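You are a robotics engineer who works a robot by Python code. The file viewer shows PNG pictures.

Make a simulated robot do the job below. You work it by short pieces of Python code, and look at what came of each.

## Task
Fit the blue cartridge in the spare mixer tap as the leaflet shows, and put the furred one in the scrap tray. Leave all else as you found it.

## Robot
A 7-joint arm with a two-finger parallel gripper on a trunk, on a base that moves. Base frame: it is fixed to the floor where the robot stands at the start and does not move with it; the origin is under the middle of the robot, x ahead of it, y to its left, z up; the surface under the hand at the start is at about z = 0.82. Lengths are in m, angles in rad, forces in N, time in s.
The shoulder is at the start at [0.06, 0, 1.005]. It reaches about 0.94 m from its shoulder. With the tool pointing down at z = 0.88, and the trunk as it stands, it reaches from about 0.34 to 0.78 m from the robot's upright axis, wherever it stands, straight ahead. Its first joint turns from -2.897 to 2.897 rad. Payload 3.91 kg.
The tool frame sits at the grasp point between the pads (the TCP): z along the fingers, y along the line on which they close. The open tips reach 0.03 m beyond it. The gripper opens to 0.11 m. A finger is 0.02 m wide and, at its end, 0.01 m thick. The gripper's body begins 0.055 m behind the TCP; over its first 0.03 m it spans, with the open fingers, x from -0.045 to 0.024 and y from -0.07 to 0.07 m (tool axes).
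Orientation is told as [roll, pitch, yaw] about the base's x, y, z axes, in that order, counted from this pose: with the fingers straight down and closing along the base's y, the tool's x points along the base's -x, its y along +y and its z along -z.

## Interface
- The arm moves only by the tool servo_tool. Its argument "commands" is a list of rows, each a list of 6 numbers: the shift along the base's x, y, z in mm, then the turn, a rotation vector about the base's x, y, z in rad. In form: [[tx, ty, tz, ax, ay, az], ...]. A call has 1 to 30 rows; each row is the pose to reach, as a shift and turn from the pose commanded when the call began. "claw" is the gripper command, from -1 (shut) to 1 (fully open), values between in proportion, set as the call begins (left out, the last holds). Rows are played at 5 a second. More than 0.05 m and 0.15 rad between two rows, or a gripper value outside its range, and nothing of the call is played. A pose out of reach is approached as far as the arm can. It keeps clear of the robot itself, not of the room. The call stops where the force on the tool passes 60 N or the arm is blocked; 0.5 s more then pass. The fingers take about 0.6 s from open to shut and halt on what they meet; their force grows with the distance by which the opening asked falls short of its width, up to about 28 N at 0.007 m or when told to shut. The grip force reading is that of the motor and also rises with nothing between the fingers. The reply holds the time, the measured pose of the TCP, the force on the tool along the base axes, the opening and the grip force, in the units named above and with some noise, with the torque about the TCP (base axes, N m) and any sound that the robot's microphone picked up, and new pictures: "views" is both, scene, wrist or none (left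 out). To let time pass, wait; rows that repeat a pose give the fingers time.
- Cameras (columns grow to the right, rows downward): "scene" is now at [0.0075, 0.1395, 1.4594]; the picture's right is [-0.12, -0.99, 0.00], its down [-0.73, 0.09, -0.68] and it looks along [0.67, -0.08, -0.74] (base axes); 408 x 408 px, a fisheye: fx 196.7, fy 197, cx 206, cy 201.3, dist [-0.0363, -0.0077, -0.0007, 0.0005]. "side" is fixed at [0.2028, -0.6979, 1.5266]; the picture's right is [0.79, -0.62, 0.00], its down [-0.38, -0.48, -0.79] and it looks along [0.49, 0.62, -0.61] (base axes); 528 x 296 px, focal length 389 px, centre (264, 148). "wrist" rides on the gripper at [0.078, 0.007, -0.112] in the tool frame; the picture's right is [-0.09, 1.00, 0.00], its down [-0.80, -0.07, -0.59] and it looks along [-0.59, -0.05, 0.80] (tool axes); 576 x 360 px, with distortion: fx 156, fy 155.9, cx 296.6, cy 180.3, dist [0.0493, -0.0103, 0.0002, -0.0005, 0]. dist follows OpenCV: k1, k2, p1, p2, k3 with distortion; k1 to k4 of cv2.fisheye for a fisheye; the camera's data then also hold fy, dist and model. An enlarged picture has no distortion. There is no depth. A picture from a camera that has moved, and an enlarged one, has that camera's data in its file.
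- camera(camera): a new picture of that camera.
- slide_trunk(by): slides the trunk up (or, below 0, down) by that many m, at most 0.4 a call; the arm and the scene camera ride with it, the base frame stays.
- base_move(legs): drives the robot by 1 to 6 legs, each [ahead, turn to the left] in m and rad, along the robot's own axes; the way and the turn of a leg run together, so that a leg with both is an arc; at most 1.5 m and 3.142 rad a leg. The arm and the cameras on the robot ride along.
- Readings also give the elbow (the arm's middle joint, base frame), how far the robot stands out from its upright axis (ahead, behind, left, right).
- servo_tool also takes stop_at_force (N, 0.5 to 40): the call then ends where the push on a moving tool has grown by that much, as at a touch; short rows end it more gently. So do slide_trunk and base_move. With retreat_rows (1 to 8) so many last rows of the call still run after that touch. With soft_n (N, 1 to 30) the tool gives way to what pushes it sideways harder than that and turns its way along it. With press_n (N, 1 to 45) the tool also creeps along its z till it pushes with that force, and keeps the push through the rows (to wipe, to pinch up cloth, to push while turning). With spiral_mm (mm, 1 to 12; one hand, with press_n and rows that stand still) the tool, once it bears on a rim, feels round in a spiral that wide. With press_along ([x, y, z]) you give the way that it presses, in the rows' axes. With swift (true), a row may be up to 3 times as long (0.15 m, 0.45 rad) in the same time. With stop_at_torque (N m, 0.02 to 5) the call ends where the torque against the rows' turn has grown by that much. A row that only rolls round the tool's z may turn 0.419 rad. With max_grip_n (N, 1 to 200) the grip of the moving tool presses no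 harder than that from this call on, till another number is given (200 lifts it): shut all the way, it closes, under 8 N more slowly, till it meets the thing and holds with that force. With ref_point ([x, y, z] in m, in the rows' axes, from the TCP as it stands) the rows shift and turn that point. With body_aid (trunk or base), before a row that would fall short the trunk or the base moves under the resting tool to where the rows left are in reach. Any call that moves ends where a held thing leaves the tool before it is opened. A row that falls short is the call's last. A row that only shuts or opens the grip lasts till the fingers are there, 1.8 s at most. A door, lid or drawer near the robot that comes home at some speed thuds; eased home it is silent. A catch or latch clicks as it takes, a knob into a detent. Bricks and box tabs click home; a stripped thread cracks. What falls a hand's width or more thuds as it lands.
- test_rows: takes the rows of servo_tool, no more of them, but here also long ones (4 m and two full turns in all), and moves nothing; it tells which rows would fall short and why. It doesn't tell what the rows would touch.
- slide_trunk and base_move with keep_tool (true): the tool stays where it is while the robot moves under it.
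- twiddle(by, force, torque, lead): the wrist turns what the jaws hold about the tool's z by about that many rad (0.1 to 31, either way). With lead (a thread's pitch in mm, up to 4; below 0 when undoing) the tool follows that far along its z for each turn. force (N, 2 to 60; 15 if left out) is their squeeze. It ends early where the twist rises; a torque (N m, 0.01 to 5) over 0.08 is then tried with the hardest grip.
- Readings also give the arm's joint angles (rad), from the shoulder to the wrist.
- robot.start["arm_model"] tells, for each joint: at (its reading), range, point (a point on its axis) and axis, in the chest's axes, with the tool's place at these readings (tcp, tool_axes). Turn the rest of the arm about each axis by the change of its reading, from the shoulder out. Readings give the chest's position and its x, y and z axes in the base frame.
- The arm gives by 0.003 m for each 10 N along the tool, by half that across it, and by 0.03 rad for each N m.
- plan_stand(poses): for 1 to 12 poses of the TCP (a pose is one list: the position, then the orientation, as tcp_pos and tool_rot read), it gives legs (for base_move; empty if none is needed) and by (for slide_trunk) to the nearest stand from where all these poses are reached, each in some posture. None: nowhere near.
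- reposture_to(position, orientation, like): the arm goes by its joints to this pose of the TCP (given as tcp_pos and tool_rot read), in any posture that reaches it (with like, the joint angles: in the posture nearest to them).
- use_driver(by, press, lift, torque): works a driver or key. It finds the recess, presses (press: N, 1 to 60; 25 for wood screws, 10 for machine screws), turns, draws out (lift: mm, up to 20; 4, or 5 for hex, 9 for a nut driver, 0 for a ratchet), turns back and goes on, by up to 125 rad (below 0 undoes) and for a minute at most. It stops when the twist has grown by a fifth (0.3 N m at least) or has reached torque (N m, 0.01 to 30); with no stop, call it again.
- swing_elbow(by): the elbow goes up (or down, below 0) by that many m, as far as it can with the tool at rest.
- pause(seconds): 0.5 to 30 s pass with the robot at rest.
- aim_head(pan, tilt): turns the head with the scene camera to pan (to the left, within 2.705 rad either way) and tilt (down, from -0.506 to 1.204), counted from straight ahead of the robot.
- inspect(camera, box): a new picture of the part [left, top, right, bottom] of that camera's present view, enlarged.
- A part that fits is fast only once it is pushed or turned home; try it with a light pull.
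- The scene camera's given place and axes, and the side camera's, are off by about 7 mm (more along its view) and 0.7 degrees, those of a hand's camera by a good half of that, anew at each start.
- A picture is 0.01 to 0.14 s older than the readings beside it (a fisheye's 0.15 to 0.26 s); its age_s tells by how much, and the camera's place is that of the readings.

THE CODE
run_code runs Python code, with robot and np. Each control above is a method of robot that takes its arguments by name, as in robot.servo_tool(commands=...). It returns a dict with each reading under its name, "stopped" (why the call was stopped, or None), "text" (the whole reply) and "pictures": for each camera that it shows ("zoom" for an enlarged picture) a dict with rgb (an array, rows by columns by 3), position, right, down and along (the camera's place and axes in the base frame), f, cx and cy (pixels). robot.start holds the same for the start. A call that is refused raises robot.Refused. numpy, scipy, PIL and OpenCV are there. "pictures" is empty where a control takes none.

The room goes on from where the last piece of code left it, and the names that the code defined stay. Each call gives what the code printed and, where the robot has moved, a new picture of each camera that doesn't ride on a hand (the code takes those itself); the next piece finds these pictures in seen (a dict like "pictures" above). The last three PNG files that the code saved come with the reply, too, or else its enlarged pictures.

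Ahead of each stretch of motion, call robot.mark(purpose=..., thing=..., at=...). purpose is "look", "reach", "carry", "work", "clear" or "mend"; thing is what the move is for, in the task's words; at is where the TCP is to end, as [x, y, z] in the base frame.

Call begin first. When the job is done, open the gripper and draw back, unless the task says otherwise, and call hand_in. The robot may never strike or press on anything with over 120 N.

Request:
begin()

```text
The code runs in /workdir/runs/start0.
clock: 0.0
tcp_pos: [0.385, -0.1451, 1.1347]
tool_rot: [0.001, 0.001, 0.002]
ft_force: [-0.3, -0.2, 0.2]
moment: [0.0, 0.03, -0.01]
gripper_width: 0.1102
grip_force: 0.1
joint angles: [0.265, -0.08, -0.145, 1.892, -0.012, 1.33, -0.407]
elbow: [0.0649, -0.0076, 1.3882]
trunk travel left (down, up): [-0.45, 0.16]
robot x, y, heading: [-0.0009, -0.0003, -0.003]
stands out: [0.436, 0.25, 0.258, 0.258]
chest position: [-0.0009, 0.0002, 1.0059]
chest axes: [[1.0, 0.0, 0.0], [0.0, 1.0, 0.0], [0.0, 0.0, 1.0]]
head pan, tilt: [-0.126, 0.829]
at 0 s; pictures: scene, side
```

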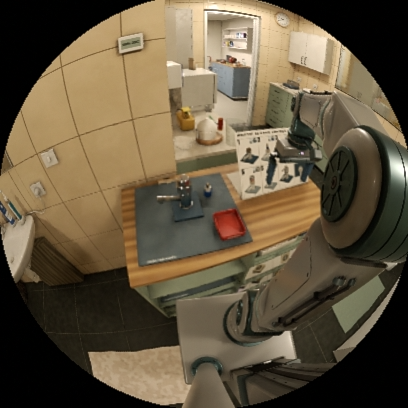

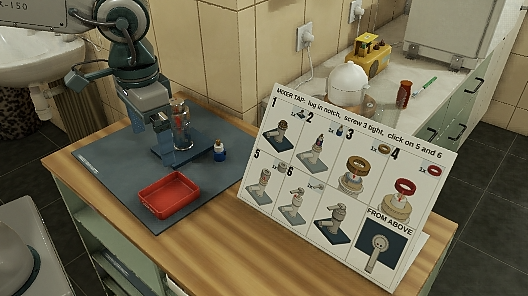

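```python
from PIL import Image
print(robot.start.keys())
print(robot.start['arm_model'])
for k,v in robot.start['pictures'].items():
    print(k,{a:b for a,b in v.items() if a!='rgb'})
def sv(p,name,scale=1):
    im=Image.fromarray(p['rgb'])
    if scale!=1: im=im.resize((int(im.width*scale),int(im.height*scale)),Image.LANCZOS)
    im.save(name)
r=robot.inspect(camera='side',box=[230,75,470,295]); z=r['pictures']['zoom']; print(z['rgb'].shape); sv(z,'a.png',2)
r=robot.inspect(camera='side',box=[130,90,240,200]); z=r['pictures']['zoom']; sv(z,'b.png',2)
r=robot.inspect(camera='scene',box=[150,160,230,240]); z=r['pictures']['zoom']; print(z['rgb'].shape); sv(z,'c.png',2)
```

```text
dict_keys(['stopped', 'text', 'clock', 'tcp_pos', 'tool_rot', 'ft_force', 'moment', 'gripper_width', 'grip_force', 'joint angles', 'elbow', 'trunk travel left (down, up)', 'robot x, y, heading', 'stands out', 'chest position', 'chest axes', 'head pan, tilt', 'pictures', 'arm_model'])
{'at': [0.26494, -0.08098, -0.14451, 1.89141, -0.01187, 1.33029, -0.40596], 'range': [[-2.86234, 2.86234], [-1.46608, 2.05949], [-2.56563, 2.56563], [0.03491, 2.56563], [-2.86234, 2.86234], [-2.00713, 2.00713], [-3.00197, 3.00197]], 'point': [[0.06, 0.0, -0.1599], [0.06, 0.0, 0.0001], [0.0511, 0.0024, 0.1137], [0.0649, -0.007, 0.3818], [0.1729, -0.054, 0.3919], [0.3853, -0.1453, 0.3352], [0.3853, -0.1453, 0.2652]], 'axis': [[0.0, 0.0, -1.0], [0.2618, 0.9651, 0.0], [-0.078, 0.0211, 0.9967], [0.3976, 0.9175, 0.0117], [0.8922, -0.3836, -0.2382], [0.395, 0.9187, 0.0002], [0.0, 0.0002, -1.0]], 'slides': [False, False, False, False, False, False, False], 'tcp': [0.3853, -0.1452, 0.1302], 'tool_axes': [[-1.0, 0.0001, 0.0], [0.0001, 1.0, 0.0002], [0.0, 0.0002, -1.0]]}
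scene {'position': array([0.0075, 0.1395, 1.4594]), 'right': array([-0.1247, -0.9922,  0.    ]), 'down': array([-0.7319,  0.0919, -0.6752]), 'along': array([ 0.6699, -0.0842, -0.7377]), 'f': 196.7, 'cx': 206.0, 'cy': 201.3, 'fy': 197.0, 'dist': array([-0.0363, -0.0077, -0.0007,  0.0005]), 'model': 'fisheye', 'age_s': 0.164}
wrist {'position': array([ 0.3077, -0.1366,  1.2472]), 'right': array([ 0.0879,  0.9961, -0.    ]), 'down': array([ 0.8019, -0.0707,  0.5934]), 'along': array([ 0.5911, -0.0522, -0.8049]), 'f': 156.0, 'cx': 296.6, 'cy': 180.3, 'fy': 155.9, 'dist': array([ 0.0493, -0.0103,  0.0002, -0.0005,  0.    ]), 'model': 'radial', 'age_s': 0.04}
side {'position': array([ 0.2028, -0.6979,  1.5266]), 'right': array([ 0.7869, -0.617 ,  0.    ]), 'down': array([-0.3771, -0.481 , -0.7915]), 'along': array([ 0.4884,  0.6228, -0.6112]), 'f': 389.3, 'cx': 264.0, 'cy': 148.0, 'age_s': 0.072}
(296, 528, 3)
(408, 408, 3)
at 0 s; pictures: a.png, b.png, c.png
```

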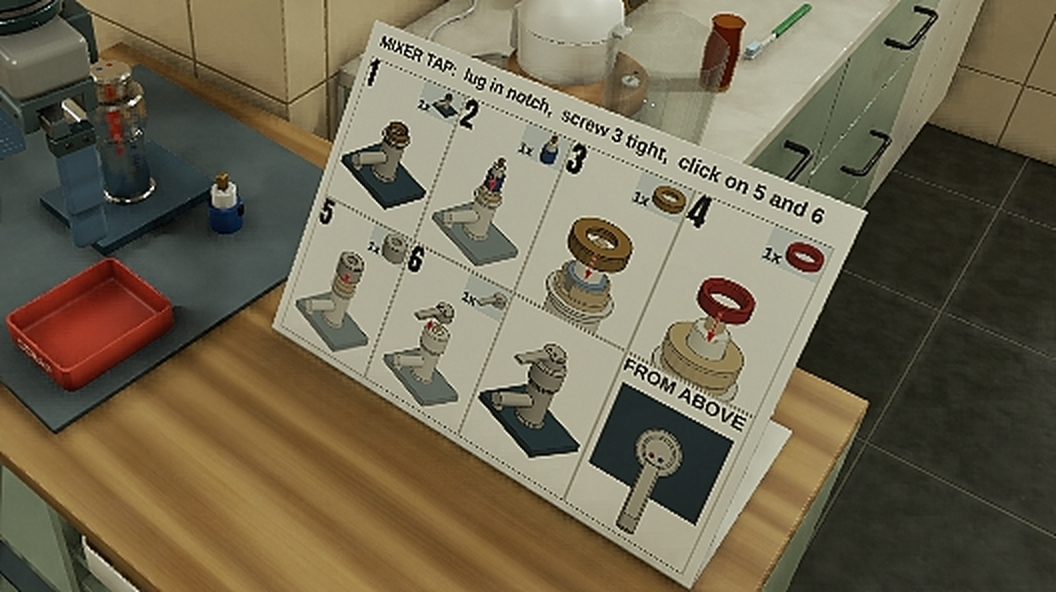

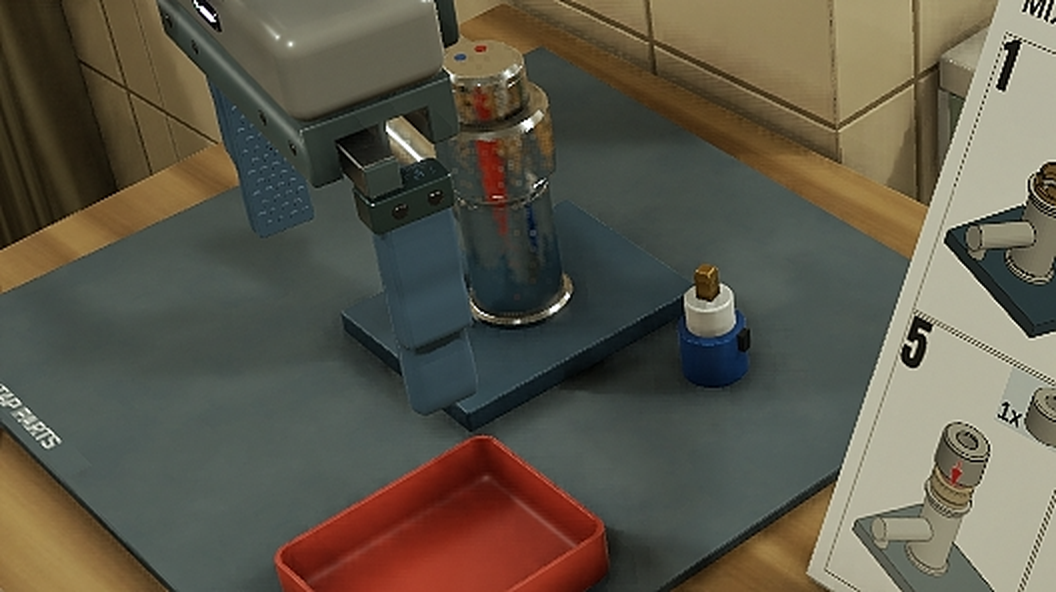

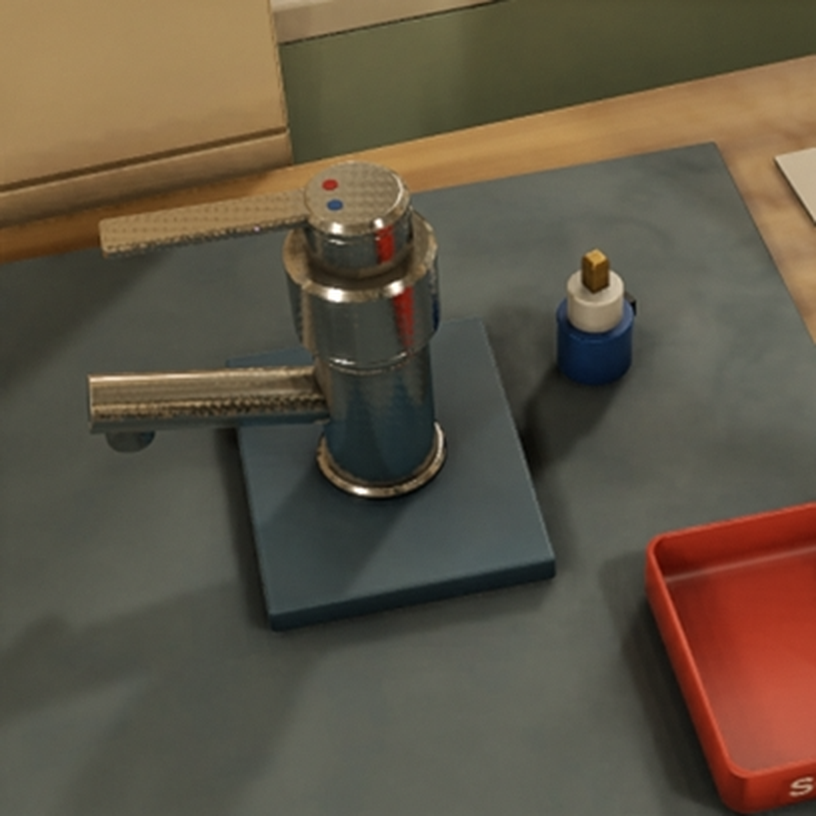

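```python
def zoom(cam,box,name=None,scale=2):
    r=robot.inspect(camera=cam,box=box); z=r['pictures']['zoom']
    if name: sv(z,name,scale)
    return z
z1=zoom('side',[250,90,330,160]);z2=zoom('side',[330,135,430,215]);z3=zoom('side',[230,145,330,225]);z4=zoom('side',[315,185,425,290])
Image.fromarray(np.vstack([z1['rgb'],z3['rgb']])).resize((1056,1184),Image.LANCZOS).save('a.png')
Image.fromarray(np.vstack([z2['rgb'],z4['rgb']])).resize((1056,1184),Image.LANCZOS).save('b.png')
sv(robot.start['pictures']['wrist'],'c.png',2)
```

```text
at 0 s; pictures: a.png, b.png, c.png
```

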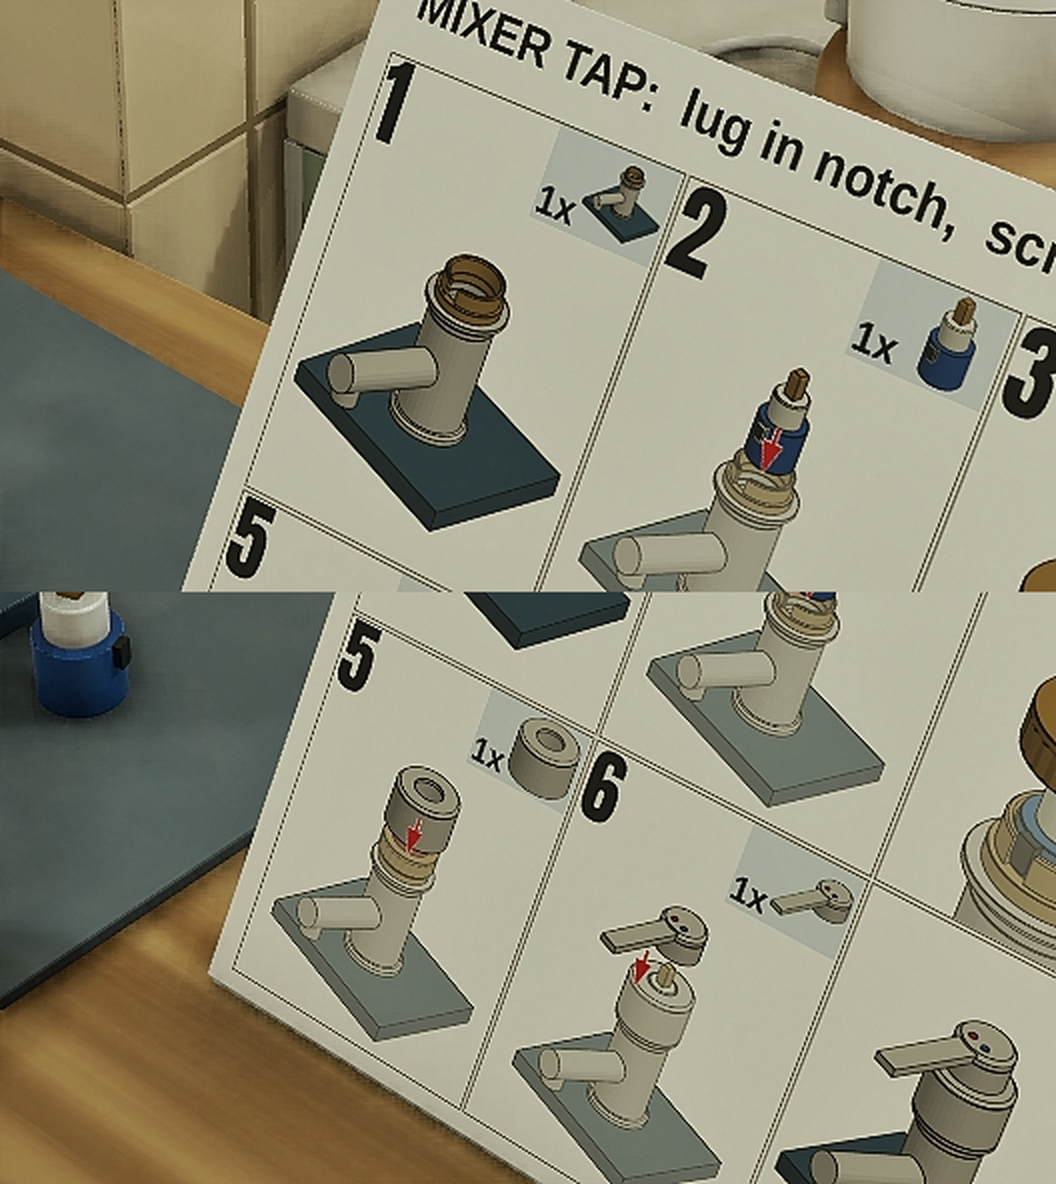

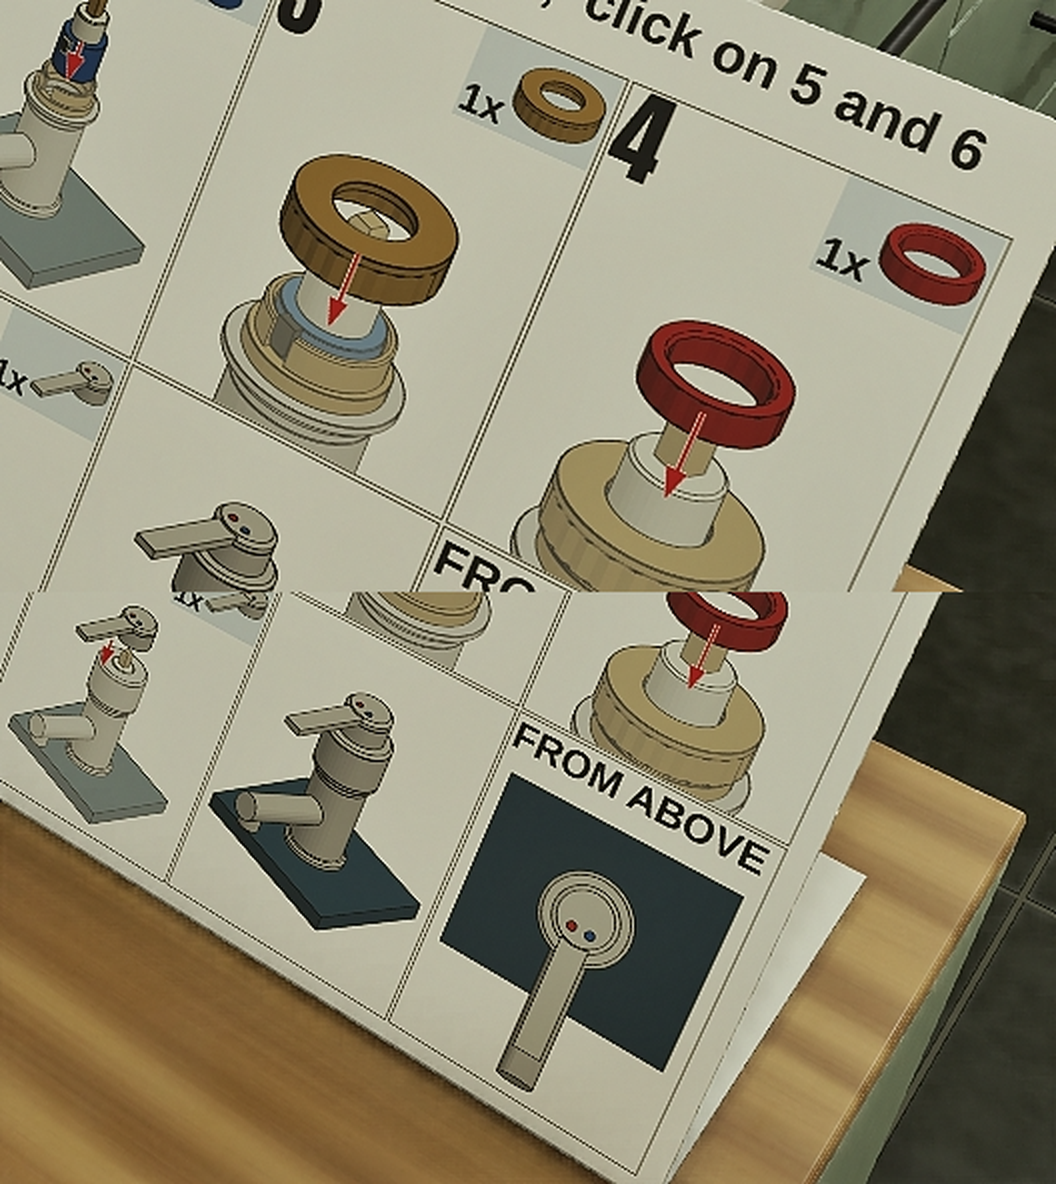

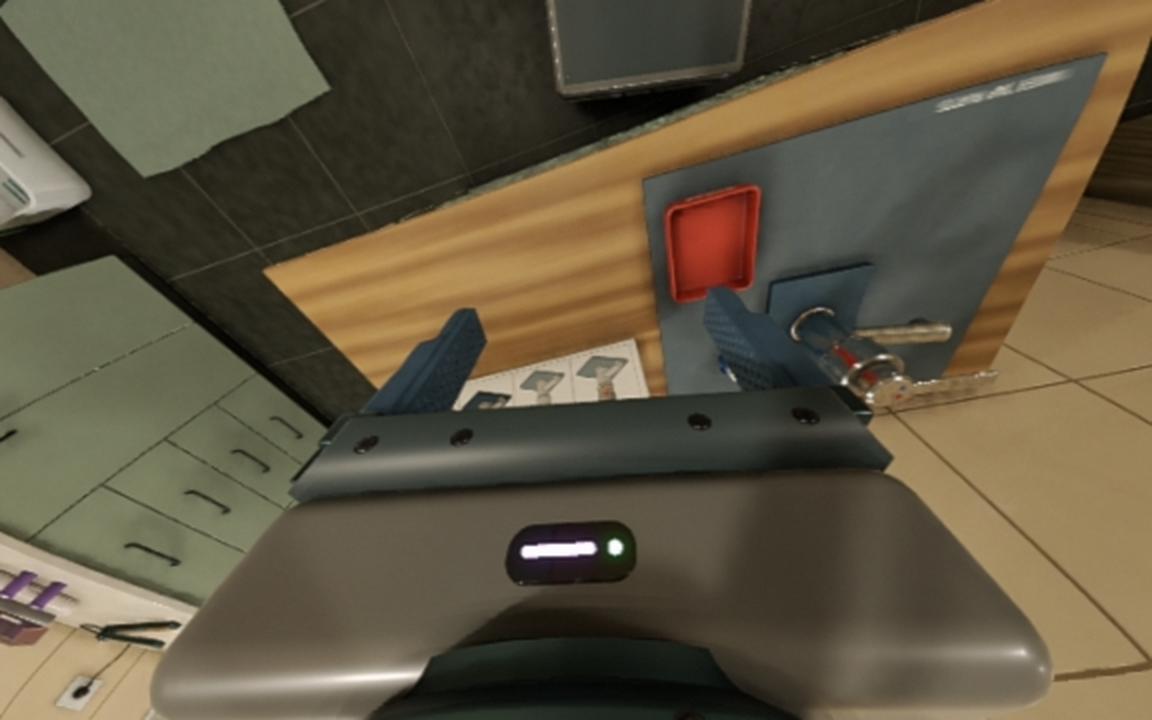

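```python
import cv2
from scipy.spatial.transform import Rotation as Rot
from PIL import ImageDraw
def ray(p,u,v):
    fx=p['f']; fy=p.get('fy',fx)
    if p.get('dist') is not None and np.any(p.get('dist')):
        K=np.array([[fx,0,p['cx']],[0,fy,p['cy']],[0,0,1.]])
        pt=np.array([[[u,v]]],float)
        if p.get('model')=='fisheye': x,y=cv2.fisheye.undistortPoints(pt,K,np.array(p['dist'],float))[0,0]
        else: x,y=cv2.undistortPointsIter(pt,K,np.array(p['dist'],float),None,None,(3,100,1e-9))[0,0]
    else: x=(u-p['cx'])/fx; y=(v-p['cy'])/fy
    d=np.array(p['along'])+x*np.array(p['right'])+y*np.array(p['down'])
    return np.array(p['position']),d/np.linalg.norm(d)
def proj(p,X):
    X=np.atleast_2d(np.array(X,float))-np.array(p['position'])
    c=np.stack([X@p['right'],X@p['down'],X@p['along']],1)
    fx=p['f']; fy=p.get('fy',fx)
    K=np.array([[fx,0,p['cx']],[0,fy,p['cy']],[0,0,1.]])
    if p.get('dist') is not None and np.any(p.get('dist')):
        if p.get('model')=='fisheye': uv=cv2.fisheye.projectPoints(c[None],np.zeros(3),np.zeros(3),K,np.array(p['dist'],float))[0][0]
        else: uv=cv2.projectPoints(c,np.zeros(3),np.zeros(3),K,np.array(p['dist'],float))[0][:,0]
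    else: uv=np.stack([fx*c[:,0]/c[:,2]+p['cx'],fy*c[:,1]/c[:,2]+p['cy']],1)
    return uv if len(uv)>1 else uv[0]
def onz(p,u,v,z):
    o,d=ray(p,u,v); return o+d*(z-o[2])/d[2]
def tri(*rays):
    A=np.zeros((3,3));b=np.zeros(3)
    for o,d in rays:
        M=np.eye(3)-np.outer(d,d);A+=M;b+=M@o
    X=np.linalg.solve(A,b)
    return X,[float(np.linalg.norm(np.cross(X-o,d))) for o,d in rays]
def meta(p): return {a:b for a,b in p.items() if a!='rgb'}
np.set_printoptions(precision=4,suppress=True)
S0=zoom('scene',[152,164,220,232],'a.png',2.5)
D0=zoom('side',[150,95,238,170],'b.png',2)
W0=zoom('wrist',[380,125,510,215],'c.png',2)
for p in (S0,D0,W0): print(meta(p),p['rgb'].shape)
```

```text
{'position': array([0.0075, 0.1395, 1.4594]), 'right': array([-0.1247, -0.9922,  0.    ]), 'down': array([-0.7319,  0.0919, -0.6752]), 'along': array([ 0.6699, -0.0842, -0.7377]), 'f': 1133.7, 'cx': 325.0, 'cy': 224.0, 'age_s': 0.164} (408, 408, 3)
{'position': array([ 0.2028, -0.6979,  1.5266]), 'right': array([ 0.7869, -0.617 ,  0.    ]), 'down': array([-0.3771, -0.481 , -0.7915]), 'along': array([ 0.4884,  0.6228, -0.6112]), 'f': 1536.4, 'cx': 540.3, 'cy': 209.2, 'age_s': 0.072} (296, 528, 3)
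{'position': array([ 0.3077, -0.1366,  1.2472]), 'right': array([ 0.0879,  0.9961, -0.    ]), 'down': array([ 0.8019, -0.0707,  0.5934]), 'along': array([ 0.5911, -0.0522, -0.8049]), 'f': 630.9, 'cx': -288.0, 'cy': 220.1, 'age_s': 0.04} (358, 576, 3)
at 0 s; pictures: a.png, b.png, c.png
```

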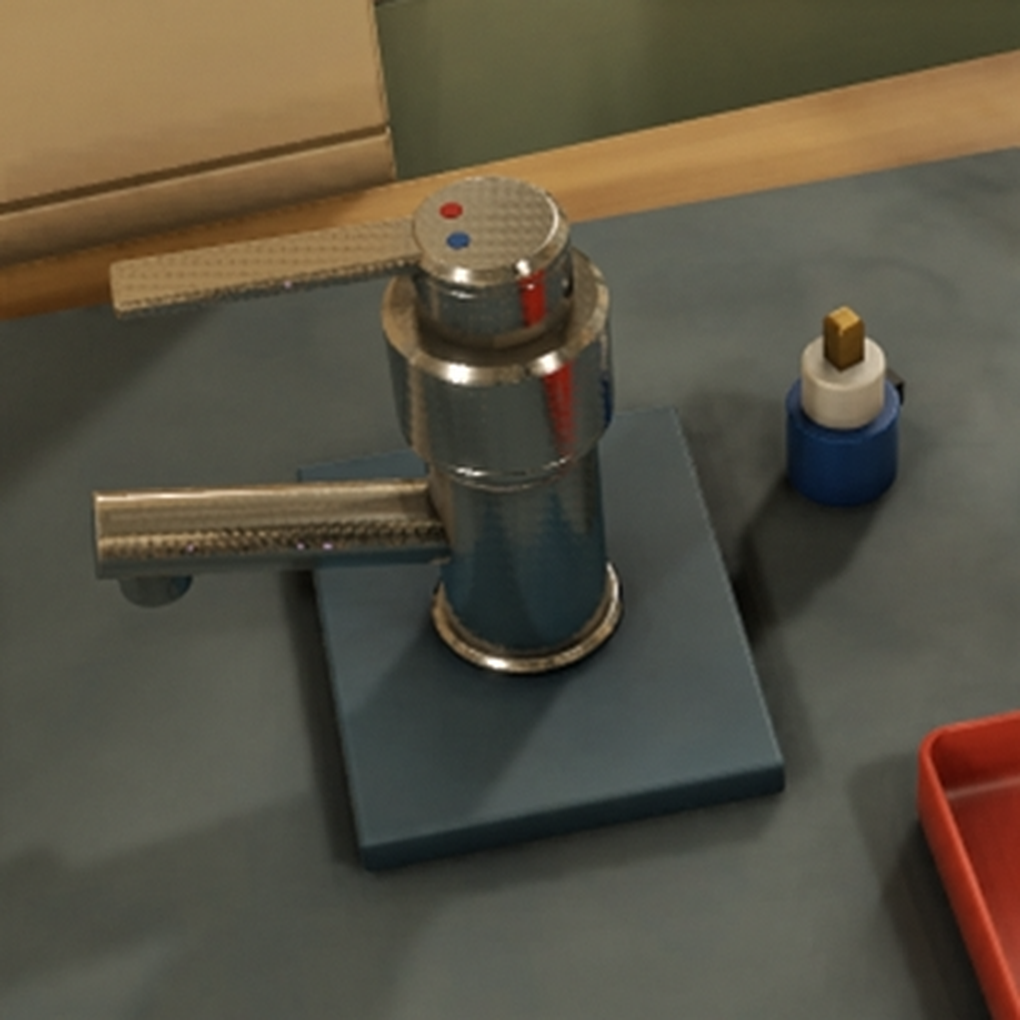

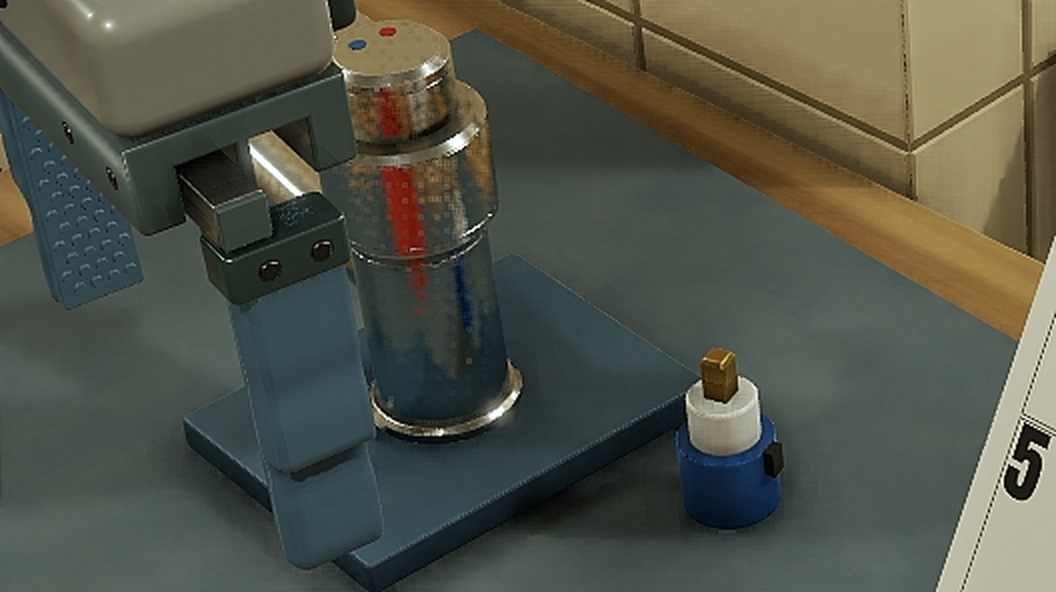

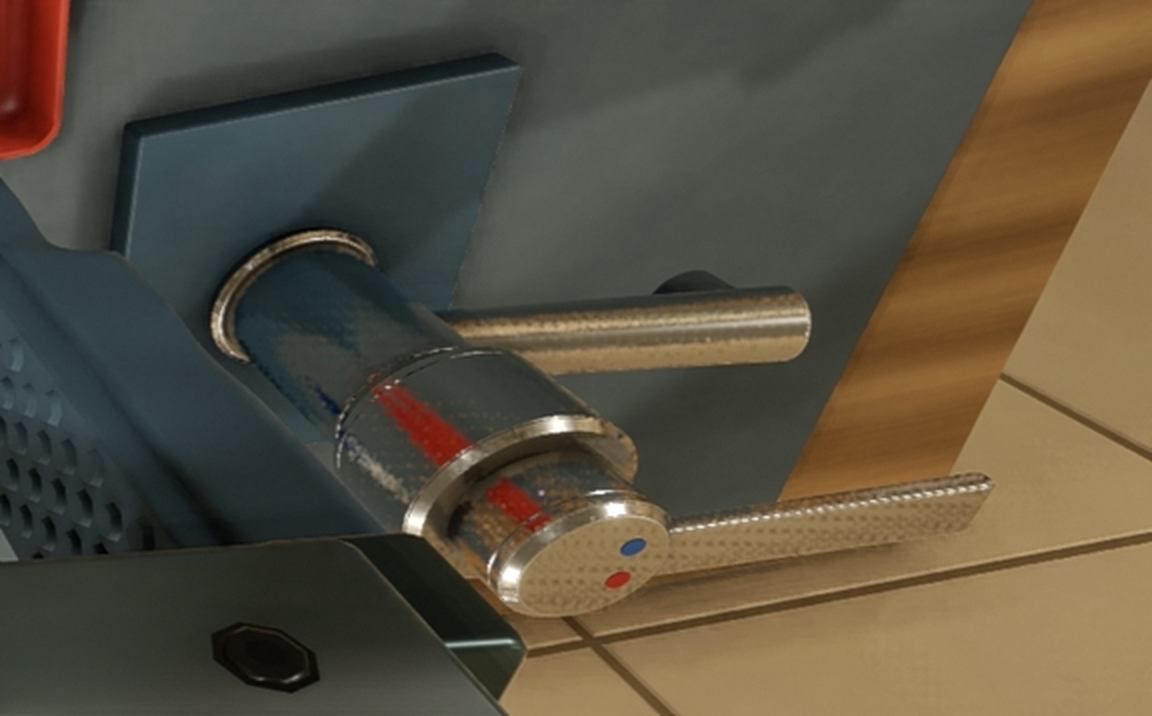

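```python
def R_(p,u,v,s): return ray(p,u/s,v/s)
pts={'red':[(451,211),(387,32),(618,580)],'blue':[(458,241),(357,45),(632,547)],
 'plate_near_left':[(362,851),(184,417),(521,67)],'plate_near_right':[(784,763),(372,569),(141,138)],
 'plate_far_right':[(673,407),(702,381),None],'plate_far_left':[(299,471),(514,254),None],
 'stem_top':[(844,316),(719,356),None],'lever_end_near':[(117,311),None,(992,482)]}
for k,(a,b,c) in pts.items():
    rs=[R_(p,*q,s) for p,q,s in ((S0,a,2.5),(D0,b,2),(W0,c,2)) if q]
    X,e=tri(*rs); print(k,X,np.round(e,4))
    if len(rs)==3:
        print('    sd',tri(rs[0],rs[1])[0],'sw',tri(rs[0],rs[2])[0],'dw',tri(rs[1],rs[2])[0])
```

```text
red [0.5727 0.1643 0.9895] [0.0058 0.0054 0.0048]
    sd [0.5751 0.163  0.9868] sw [0.564  0.162  0.9944] dw [0.5887 0.1884 0.9752]
blue [0.5608 0.1629 0.9894] [0.0056 0.0053 0.0045]
    sd [0.563  0.1617 0.9868] sw [0.5526 0.1607 0.9939] dw [0.5762 0.1869 0.975 ]
plate_near_left [0.488  0.2063 0.838 ] [0.0064 0.0064 0.0045]
    sd [0.49   0.2053 0.8352] sw [0.4813 0.2043 0.8432] dw [0.4981 0.2271 0.8216]
plate_near_right [0.5032 0.0886 0.8369] [0.0053 0.0054 0.0045]
    sd [0.5047 0.0866 0.8352] sw [0.4959 0.0875 0.8436] dw [0.511  0.1009 0.825 ]
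plate_far_right [0.6506 0.1046 0.8367] [0.0055 0.0055]
plate_far_left [0.6381 0.2218 0.8356] [0.0055 0.0055]
stem_top [0.6297 0.0533 0.8882] [0.0051 0.0051]
lever_end_near [0.54   0.2447 0.9915] [0.0033 0.0033]
at 0 s; pictures: none, as the robot has not moved
```

```python
S1=zoom('scene',[120,120,290,290],'a.png',2.5)
D1=zoom('side',[60,70,330,250],'b.png',2)
S2=zoom('scene',[195,175,223,203],'c.png',2.5)
```

```text
at 0 s; pictures: a.png, b.png, c.png
```

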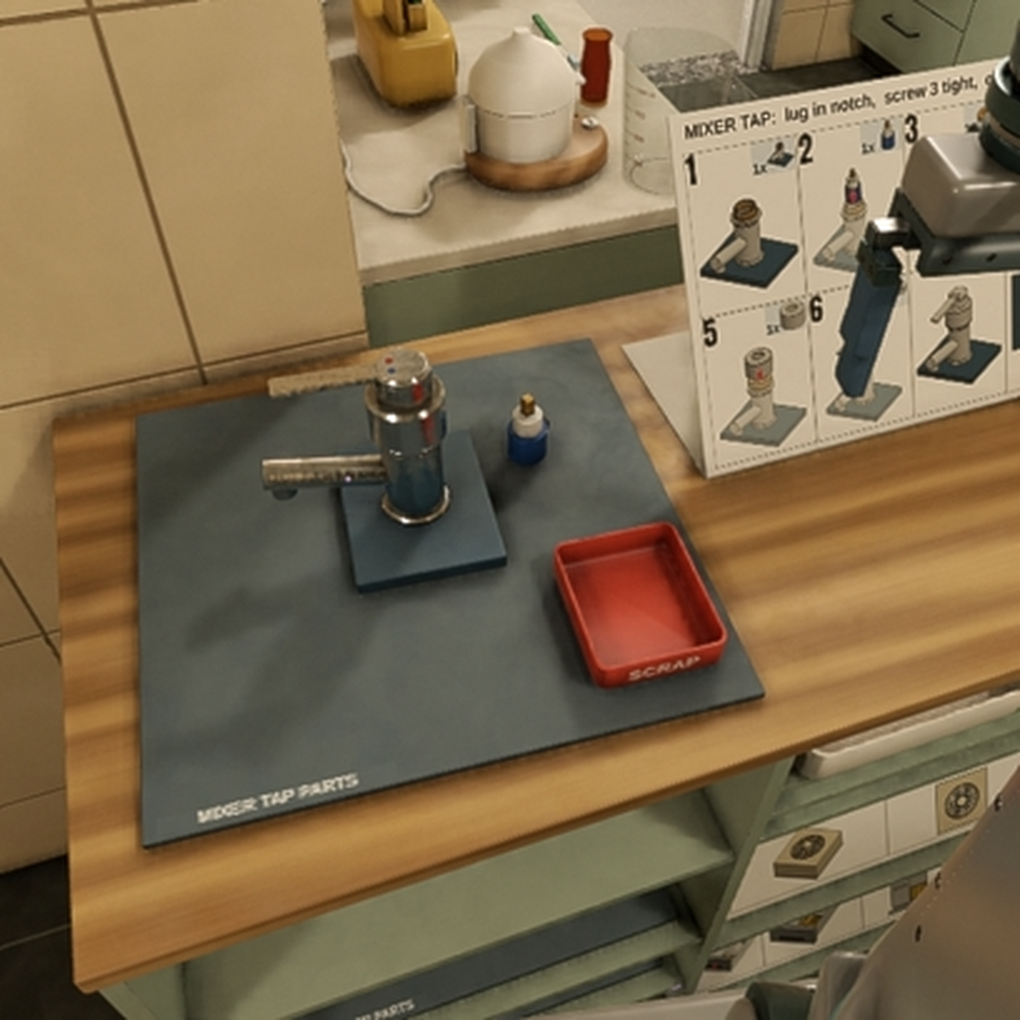

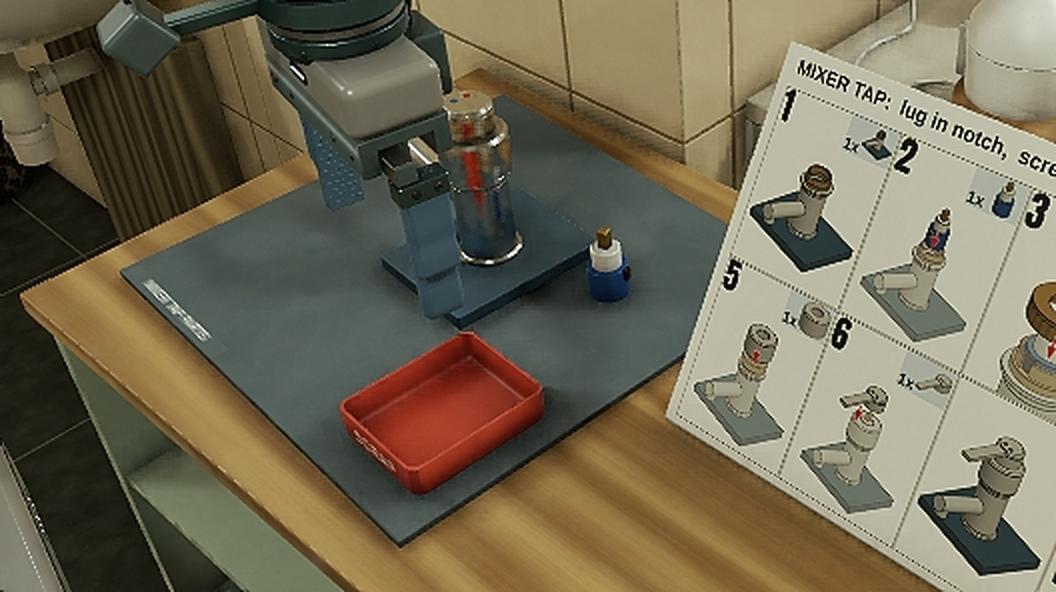

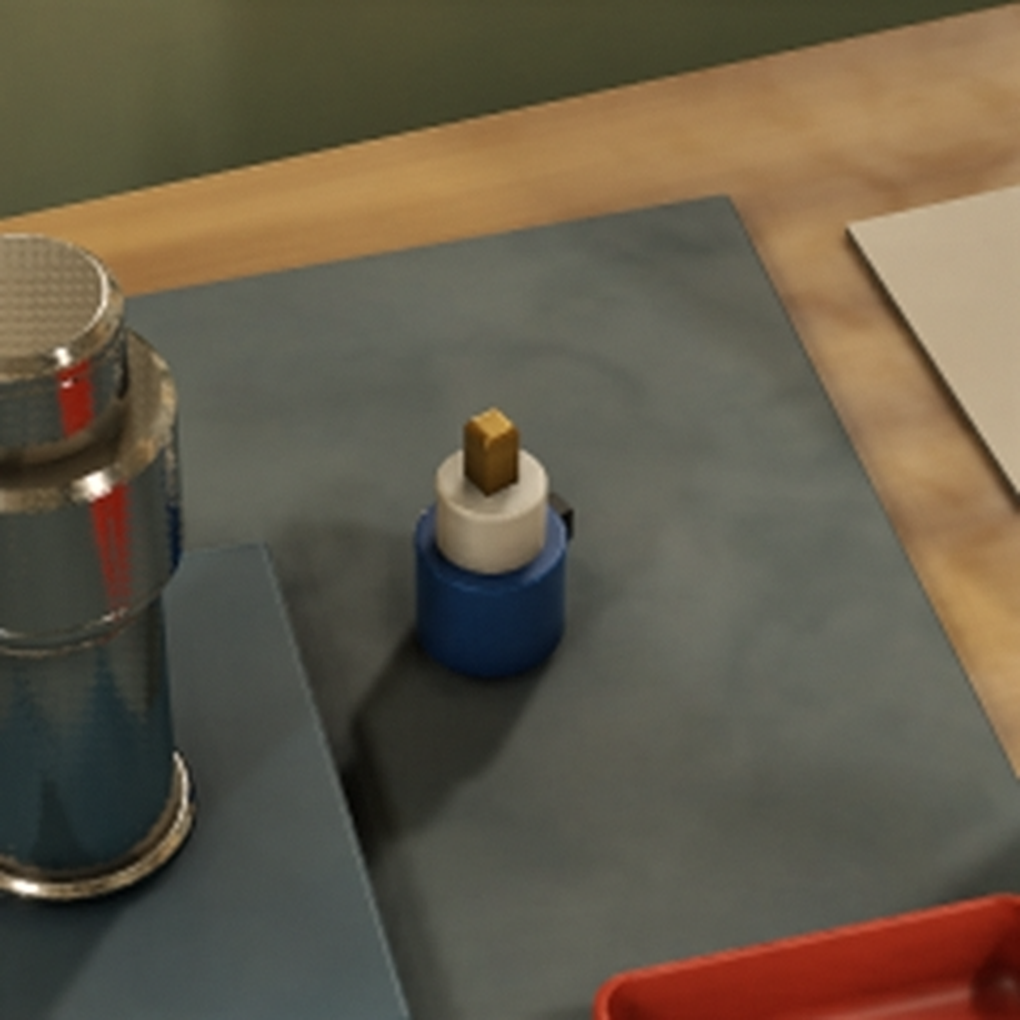

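```python
P1={'mat_nl':[(143,844),(120,272)],'mat_nr':[(765,692),(400,543)],'mat_fl':[(136,413),(501,96)],'leaf_tl':[(667,116),(792,41)],'leaf_bl':[(708,476),(666,416)],
'tray_fl':[(557,545),(468,333)],'tray_fr':[(673,524),(544,390)],'tray_nr':[(726,640),(412,473)],'tray_nl':[(598,674),(341,406)],'table_nl':[(77,985),(20,294)],'table_fl':[(53,420),(466,69)]}
for k,(a,b) in P1.items():
    X,e=tri(R_(S1,*a,2.5),R_(D1,*b,2)); print(k,X,np.round(e,4))
W00=robot.start['pictures']['wrist']
Wf1=zoom('wrist',[175,140,275,215],'a.png',2)
Wf2=zoom('wrist',[330,130,430,205],'b.png',2)
R0=np.diag([-1.,1,-1])
def Rtool(rpy): return Rot.from_euler('xyz',rpy).as_matrix()@R0
st=robot.start
Rt=Rtool(st['tool_rot']);t=np.array(st['tcp_pos'])
print('cam in tool',Rt.T@(W00['position']-t),Rt.T@W00['right'],Rt.T@W00['down'],Rt.T@W00['along'])
for sy,p in ((-1,Wf1),(1,Wf2)):
    for x in (-.01,.01):
        for y in (.055,.065):
            print(x,sy*y,proj(p,t+Rt@np.array([x,sy*y,.03]))*2)
```

```text
mat_nl [0.3062 0.3483 0.821 ] [0.0033 0.0033]
mat_nr [ 0.3654 -0.0862  0.8215] [0.0038 0.0038]
mat_fl [0.7209 0.4048 0.8231] [0.003 0.003]
leaf_tl [ 0.7285 -0.0679  1.082 ] [0.0059 0.0059]
leaf_bl [ 0.5816 -0.0997  0.8215] [0.005 0.005]
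tray_fl [0.4948 0.0477 0.8533] [0.0039 0.0039]
tray_fr [ 0.5072 -0.0471  0.8527] [0.0056 0.0056]
tray_nr [ 0.3931 -0.0601  0.8519] [0.0034 0.0034]
tray_nl [0.3807 0.0363 0.8489] [0.0052 0.0052]
table_nl [0.2273 0.3793 0.8145] [0.0047 0.0047]
table_fl [0.7185 0.4781 0.8247] [0.0026 0.0026]
cam in tool [ 0.0774  0.0088 -0.1124] [-0.0899  0.9959  0.0009] [-0.8012 -0.0717 -0.5943] [-0.5918 -0.0542  0.8043]
-0.01 -0.055 [757.7126 296.3025]
-0.01 -0.065 [671.7832 302.8835]
0.01 -0.055 [703.9995 137.8762]
0.01 -0.065 [611.8338 145.4907]
-0.01 0.055 [288.0628 315.8403]
-0.01 0.065 [381.0755 308.7169]
0.01 0.055 [308.835  145.1289]
0.01 0.065 [409.1947 136.8374]
at 0 s; pictures: a.png, b.png
```

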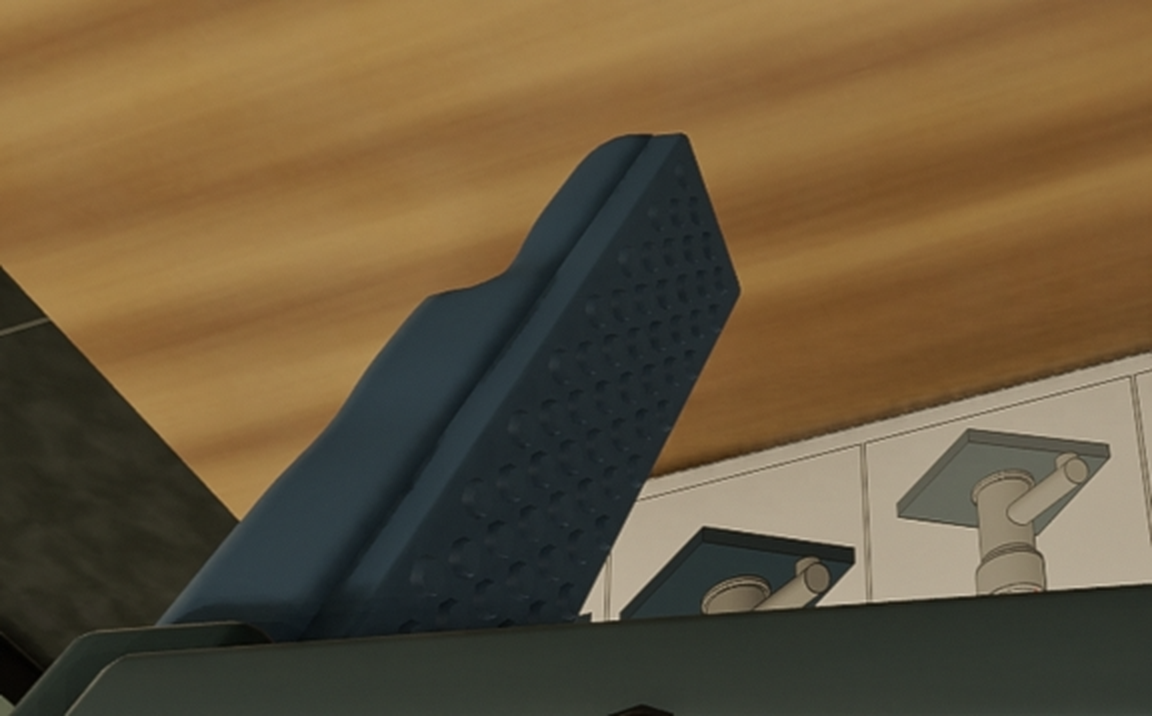

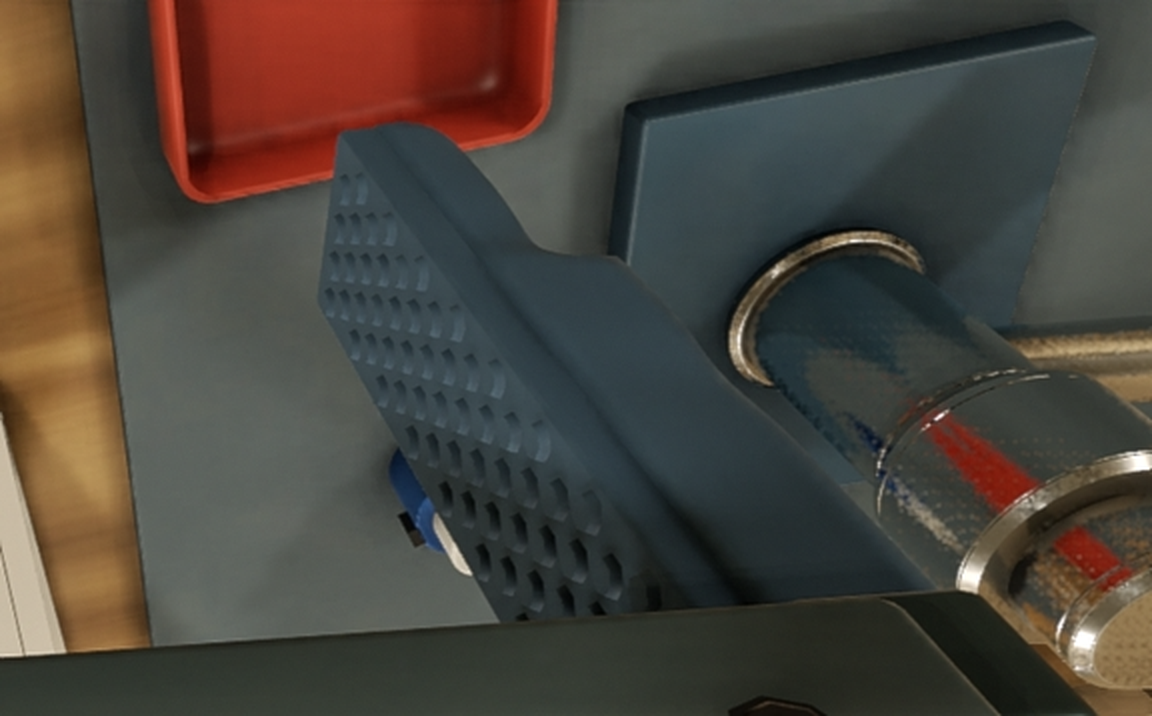

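```python
for i in range(3):
    r=robot.camera(camera='wrist'); print(r['text']); print(meta(r['pictures']['wrist']))
print(robot.plan_stand(poses=[[0.57,0.155,1.0,0,0,1.69],[0.57,0.155,1.08,0,0,1.69],[0.57,0.155,0.96,0,0,0],[0.63,0.053,0.885,0,0,-0.9],[0.42,0.28,0.86,0,0,1.69],[0.39,0.13,0.86,0,0,0],[0.44,0,0.89,0,0,0]])['text'])
```

```text
taken
{'position': array([ 0.3077, -0.1366,  1.2472]), 'right': array([ 0.0879,  0.9961, -0.    ]), 'down': array([ 0.8019, -0.0707,  0.5934]), 'along': array([ 0.5911, -0.0522, -0.8049]), 'f': 156.0, 'cx': 296.6, 'cy': 180.3, 'fy': 155.9, 'dist': array([ 0.0493, -0.0103,  0.0002, -0.0005,  0.    ]), 'model': 'radial', 'age_s': 0.04}
taken
{'position': array([ 0.3077, -0.1366,  1.2472]), 'right': array([ 0.0879,  0.9961, -0.    ]), 'down': array([ 0.8019, -0.0707,  0.5934]), 'along': array([ 0.5911, -0.0522, -0.8049]), 'f': 156.0, 'cx': 296.6, 'cy': 180.3, 'fy': 155.9, 'dist': array([ 0.0493, -0.0103,  0.0002, -0.0005,  0.    ]), 'model': 'radial', 'age_s': 0.04}
taken
{'position': array([ 0.3077, -0.1366,  1.2472]), 'right': array([ 0.0879,  0.9961, -0.    ]), 'down': array([ 0.8019, -0.0707,  0.5934]), 'along': array([ 0.5911, -0.0522, -0.8049]), 'f': 156.0, 'cx': 296.6, 'cy': 180.3, 'fy': 155.9, 'dist': array([ 0.0493, -0.0103,  0.0002, -0.0005,  0.    ]), 'model': 'radial', 'age_s': 0.04}
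legs: []
by: 0.0
at 0 s; pictures: scene, side
```

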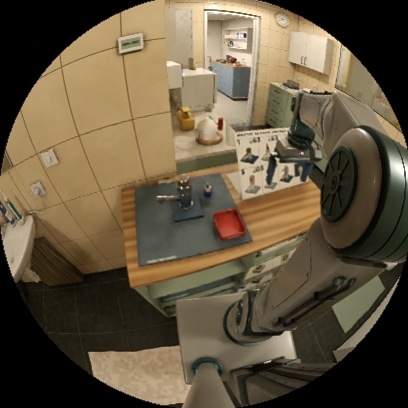

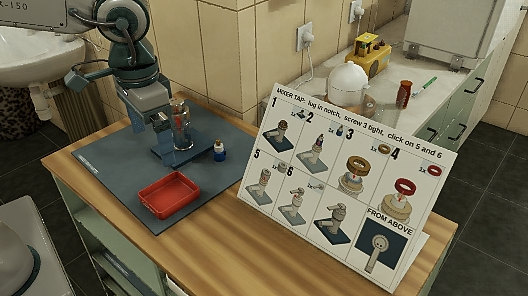

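```python
from scipy.interpolate import CubicSpline, PchipInterpolator
class G: pass
G.pos=np.array([0.385,-0.145,1.135]); G.yaw=0.0; G.log=[]
def claw(w): return float(np.clip(2*w/0.11-1,-1,1))
def path(wps,v=0.20,w=0.62,blend=0.03,nmin=2):
    """rows through waypoints (x,y,z,yaw) with rounded corners and eased ends"""
    P=np.array([[*G.pos,G.yaw]]+[list(q) for q in wps],float)
    L=lambda d: max(np.linalg.norm(d[:3])/v,abs(d[3])/w)
    pts=[P[0]]
    for i in range(1,len(P)-1):
        a,b,c=P[i-1],P[i],P[i+1]
        la,lc=np.linalg.norm((b-a)[:3]),np.linalg.norm((c-b)[:3])
        fa=min(0.5,blend/max(la,1e-9)); fc=min(0.5,blend/max(lc,1e-9))
        s,e=b+(a-b)*fa,b+(c-b)*fc
        for u in np.linspace(0,1,12): pts.append((1-u)**2*s+2*u*(1-u)*b+u*u*e)
    pts.append(P[-1]); pts=np.array(pts)
    T=np.r_[0,np.cumsum([L(d)+1e-9 for d in np.diff(pts,axis=0)])]
    ramp=min(0.6,max(T[-1],0.2)); n=max(nmin,int(np.ceil((T[-1]+ramp)*5)))
    tt=np.linspace(0,n/5,400); vel=np.minimum(1,np.minimum(tt,n/5-tt)/ramp); s=np.cumsum(vel); s=s/s[-1]*T[-1]
    sk=np.interp(np.arange(1,n+1)/5,tt,s)
    return np.stack([np.interp(sk,T,pts[:,j]) for j in range(4)],1)
def torows(Q): return [[*((q[:3]-G.pos)*1000).tolist(),0.,0.,float(q[3]-G.yaw)] for q in Q]
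def brief(r):
    print('t',r['clock'],'pos',r['tcp_pos'],'rot',r['tool_rot'],'F',r['ft_force'],'M',r['moment'],'w',r['gripper_width'],'gf',r['grip_force'],'stop',r['stopped'])
    extra=[l for l in r['text'].split('\n') if not l.startswith(('clock','tcp_pos','tool_rot','ft_force','moment','gripper_width','grip_force','elbow','trunk travel','robot x','stands out','chest','head pan','joint angles'))]
    if extra: print('   ',extra)
def play(Q,width=None,**kw):
    Q=np.array(Q,float)
    for i in range(0,len(Q),30):
        q=Q[i:i+30]
        if width is not None: kw['claw']=claw(width)
        r=robot.servo_tool(commands=torows(q),**kw); G.r=r; brief(r)
        if r['stopped']:
            G.pos=np.array(r['tcp_pos']); G.yaw=G.yaw+(r['tool_rot'][2]-G.yaw+np.pi)%(2*np.pi)-np.pi; break
        G.pos=q[-1,:3].copy(); G.yaw=float(q[-1,3])
    return r
def go(wps,width=None,v=0.20,w=0.62,blend=0.03,hold=0,nmin=2,**kw):
    Q=path(wps,v,w,blend,nmin)
    if hold: Q=np.vstack([Q]+[Q[-1:]]*hold)
    return play(Q,width,**kw)
YL=np.radians(97)
Q=path([[0.568,0.153,1.075,YL]])
print(len(Q),robot.test_rows(commands=torows(Q))['text'])
robot.mark(purpose='reach',thing='lever of the mixer tap',at=[0.568,0.153,0.998])
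r=go([[0.568,0.153,1.075,YL]],width=0.075,views='wrist')
print(r['joint angles'],r['elbow'],r['chest position'])
W1=r['pictures']['wrist']; sv(W1,'a.png',2); print(meta(W1))
```

```text
17 every row is in reach
t 3.9 pos [0.5693, 0.1518, 1.0751] rot [-0.001, 0.002, 1.689] F [0.4, -0.3, -0.2] M [0.02, 0.03, -0.01] w 0.0748 gf 0.1 stop None
    ["joints allow a turn about the tool's z of: [5.236, -2.269]"]
[-0.11, 0.414, 0.257, 1.443, -0.11, 1.299, -1.314] [0.2438, 0.03, 1.3373] [-0.0009, 0.0002, 1.0059]
{'position': array([0.5715, 0.0755, 1.1885]), 'right': array([-0.9995, -0.0293, -0.0023]), 'down': array([-0.0251,  0.8061,  0.5912]), 'along': array([-0.0155,  0.591 , -0.8065]), 'f': 156.0, 'cx': 296.6, 'cy': 180.3, 'fy': 155.9, 'dist': array([ 0.0493, -0.0103,  0.0002, -0.0005,  0.    ]), 'model': 'radial', 'age_s': 0.025}
at 4 s; pictures: scene, side, a.png
```

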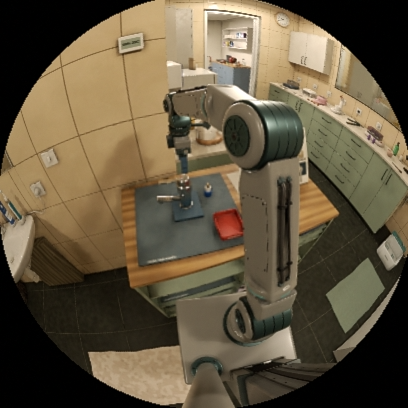

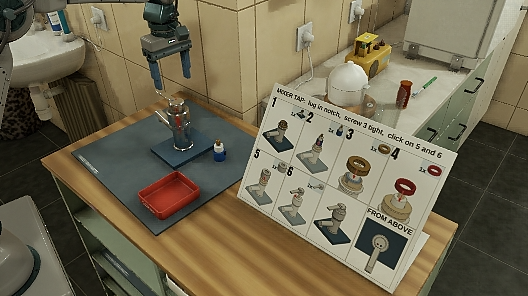

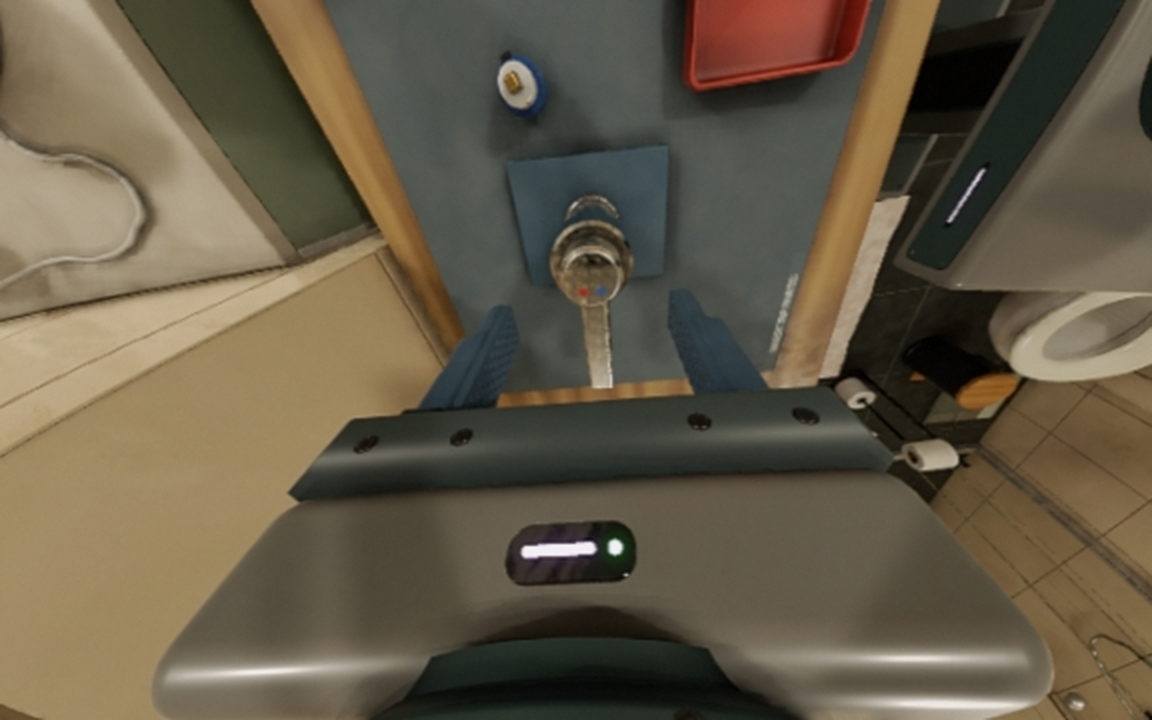

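```python
r1=G.r
Rt=Rtool(r1['tool_rot']);t=np.array(r1['tcp_pos'])
print('cam in tool',Rt.T@(W1['position']-t),Rt.T@W1['right'],Rt.T@W1['down'],Rt.T@W1['along'])
W1a=zoom('wrist',[235,65,365,185],'a.png',2.5)
W1b=zoom('wrist',[215,18,311,78],'b.png',2)
D2=zoom('side',[130,70,240,170],'c.png',2.5)
print(meta(W1a),W1a['rgb'].shape)
```

```text
cam in tool [ 0.0763  0.0067 -0.1133] [-0.0888  0.996   0.0011] [-0.8023 -0.0707 -0.5927] [-0.5903 -0.0535  0.8054]
{'position': array([0.5715, 0.0755, 1.1885]), 'right': array([-0.9995, -0.0293, -0.0023]), 'down': array([-0.0251,  0.8061,  0.5912]), 'along': array([-0.0155,  0.591 , -0.8065]), 'f': 476.0, 'cx': 277.7, 'cy': 344.1, 'age_s': 0.025} (358, 576, 3)
at 4 s; pictures: a.png, b.png, c.png
```

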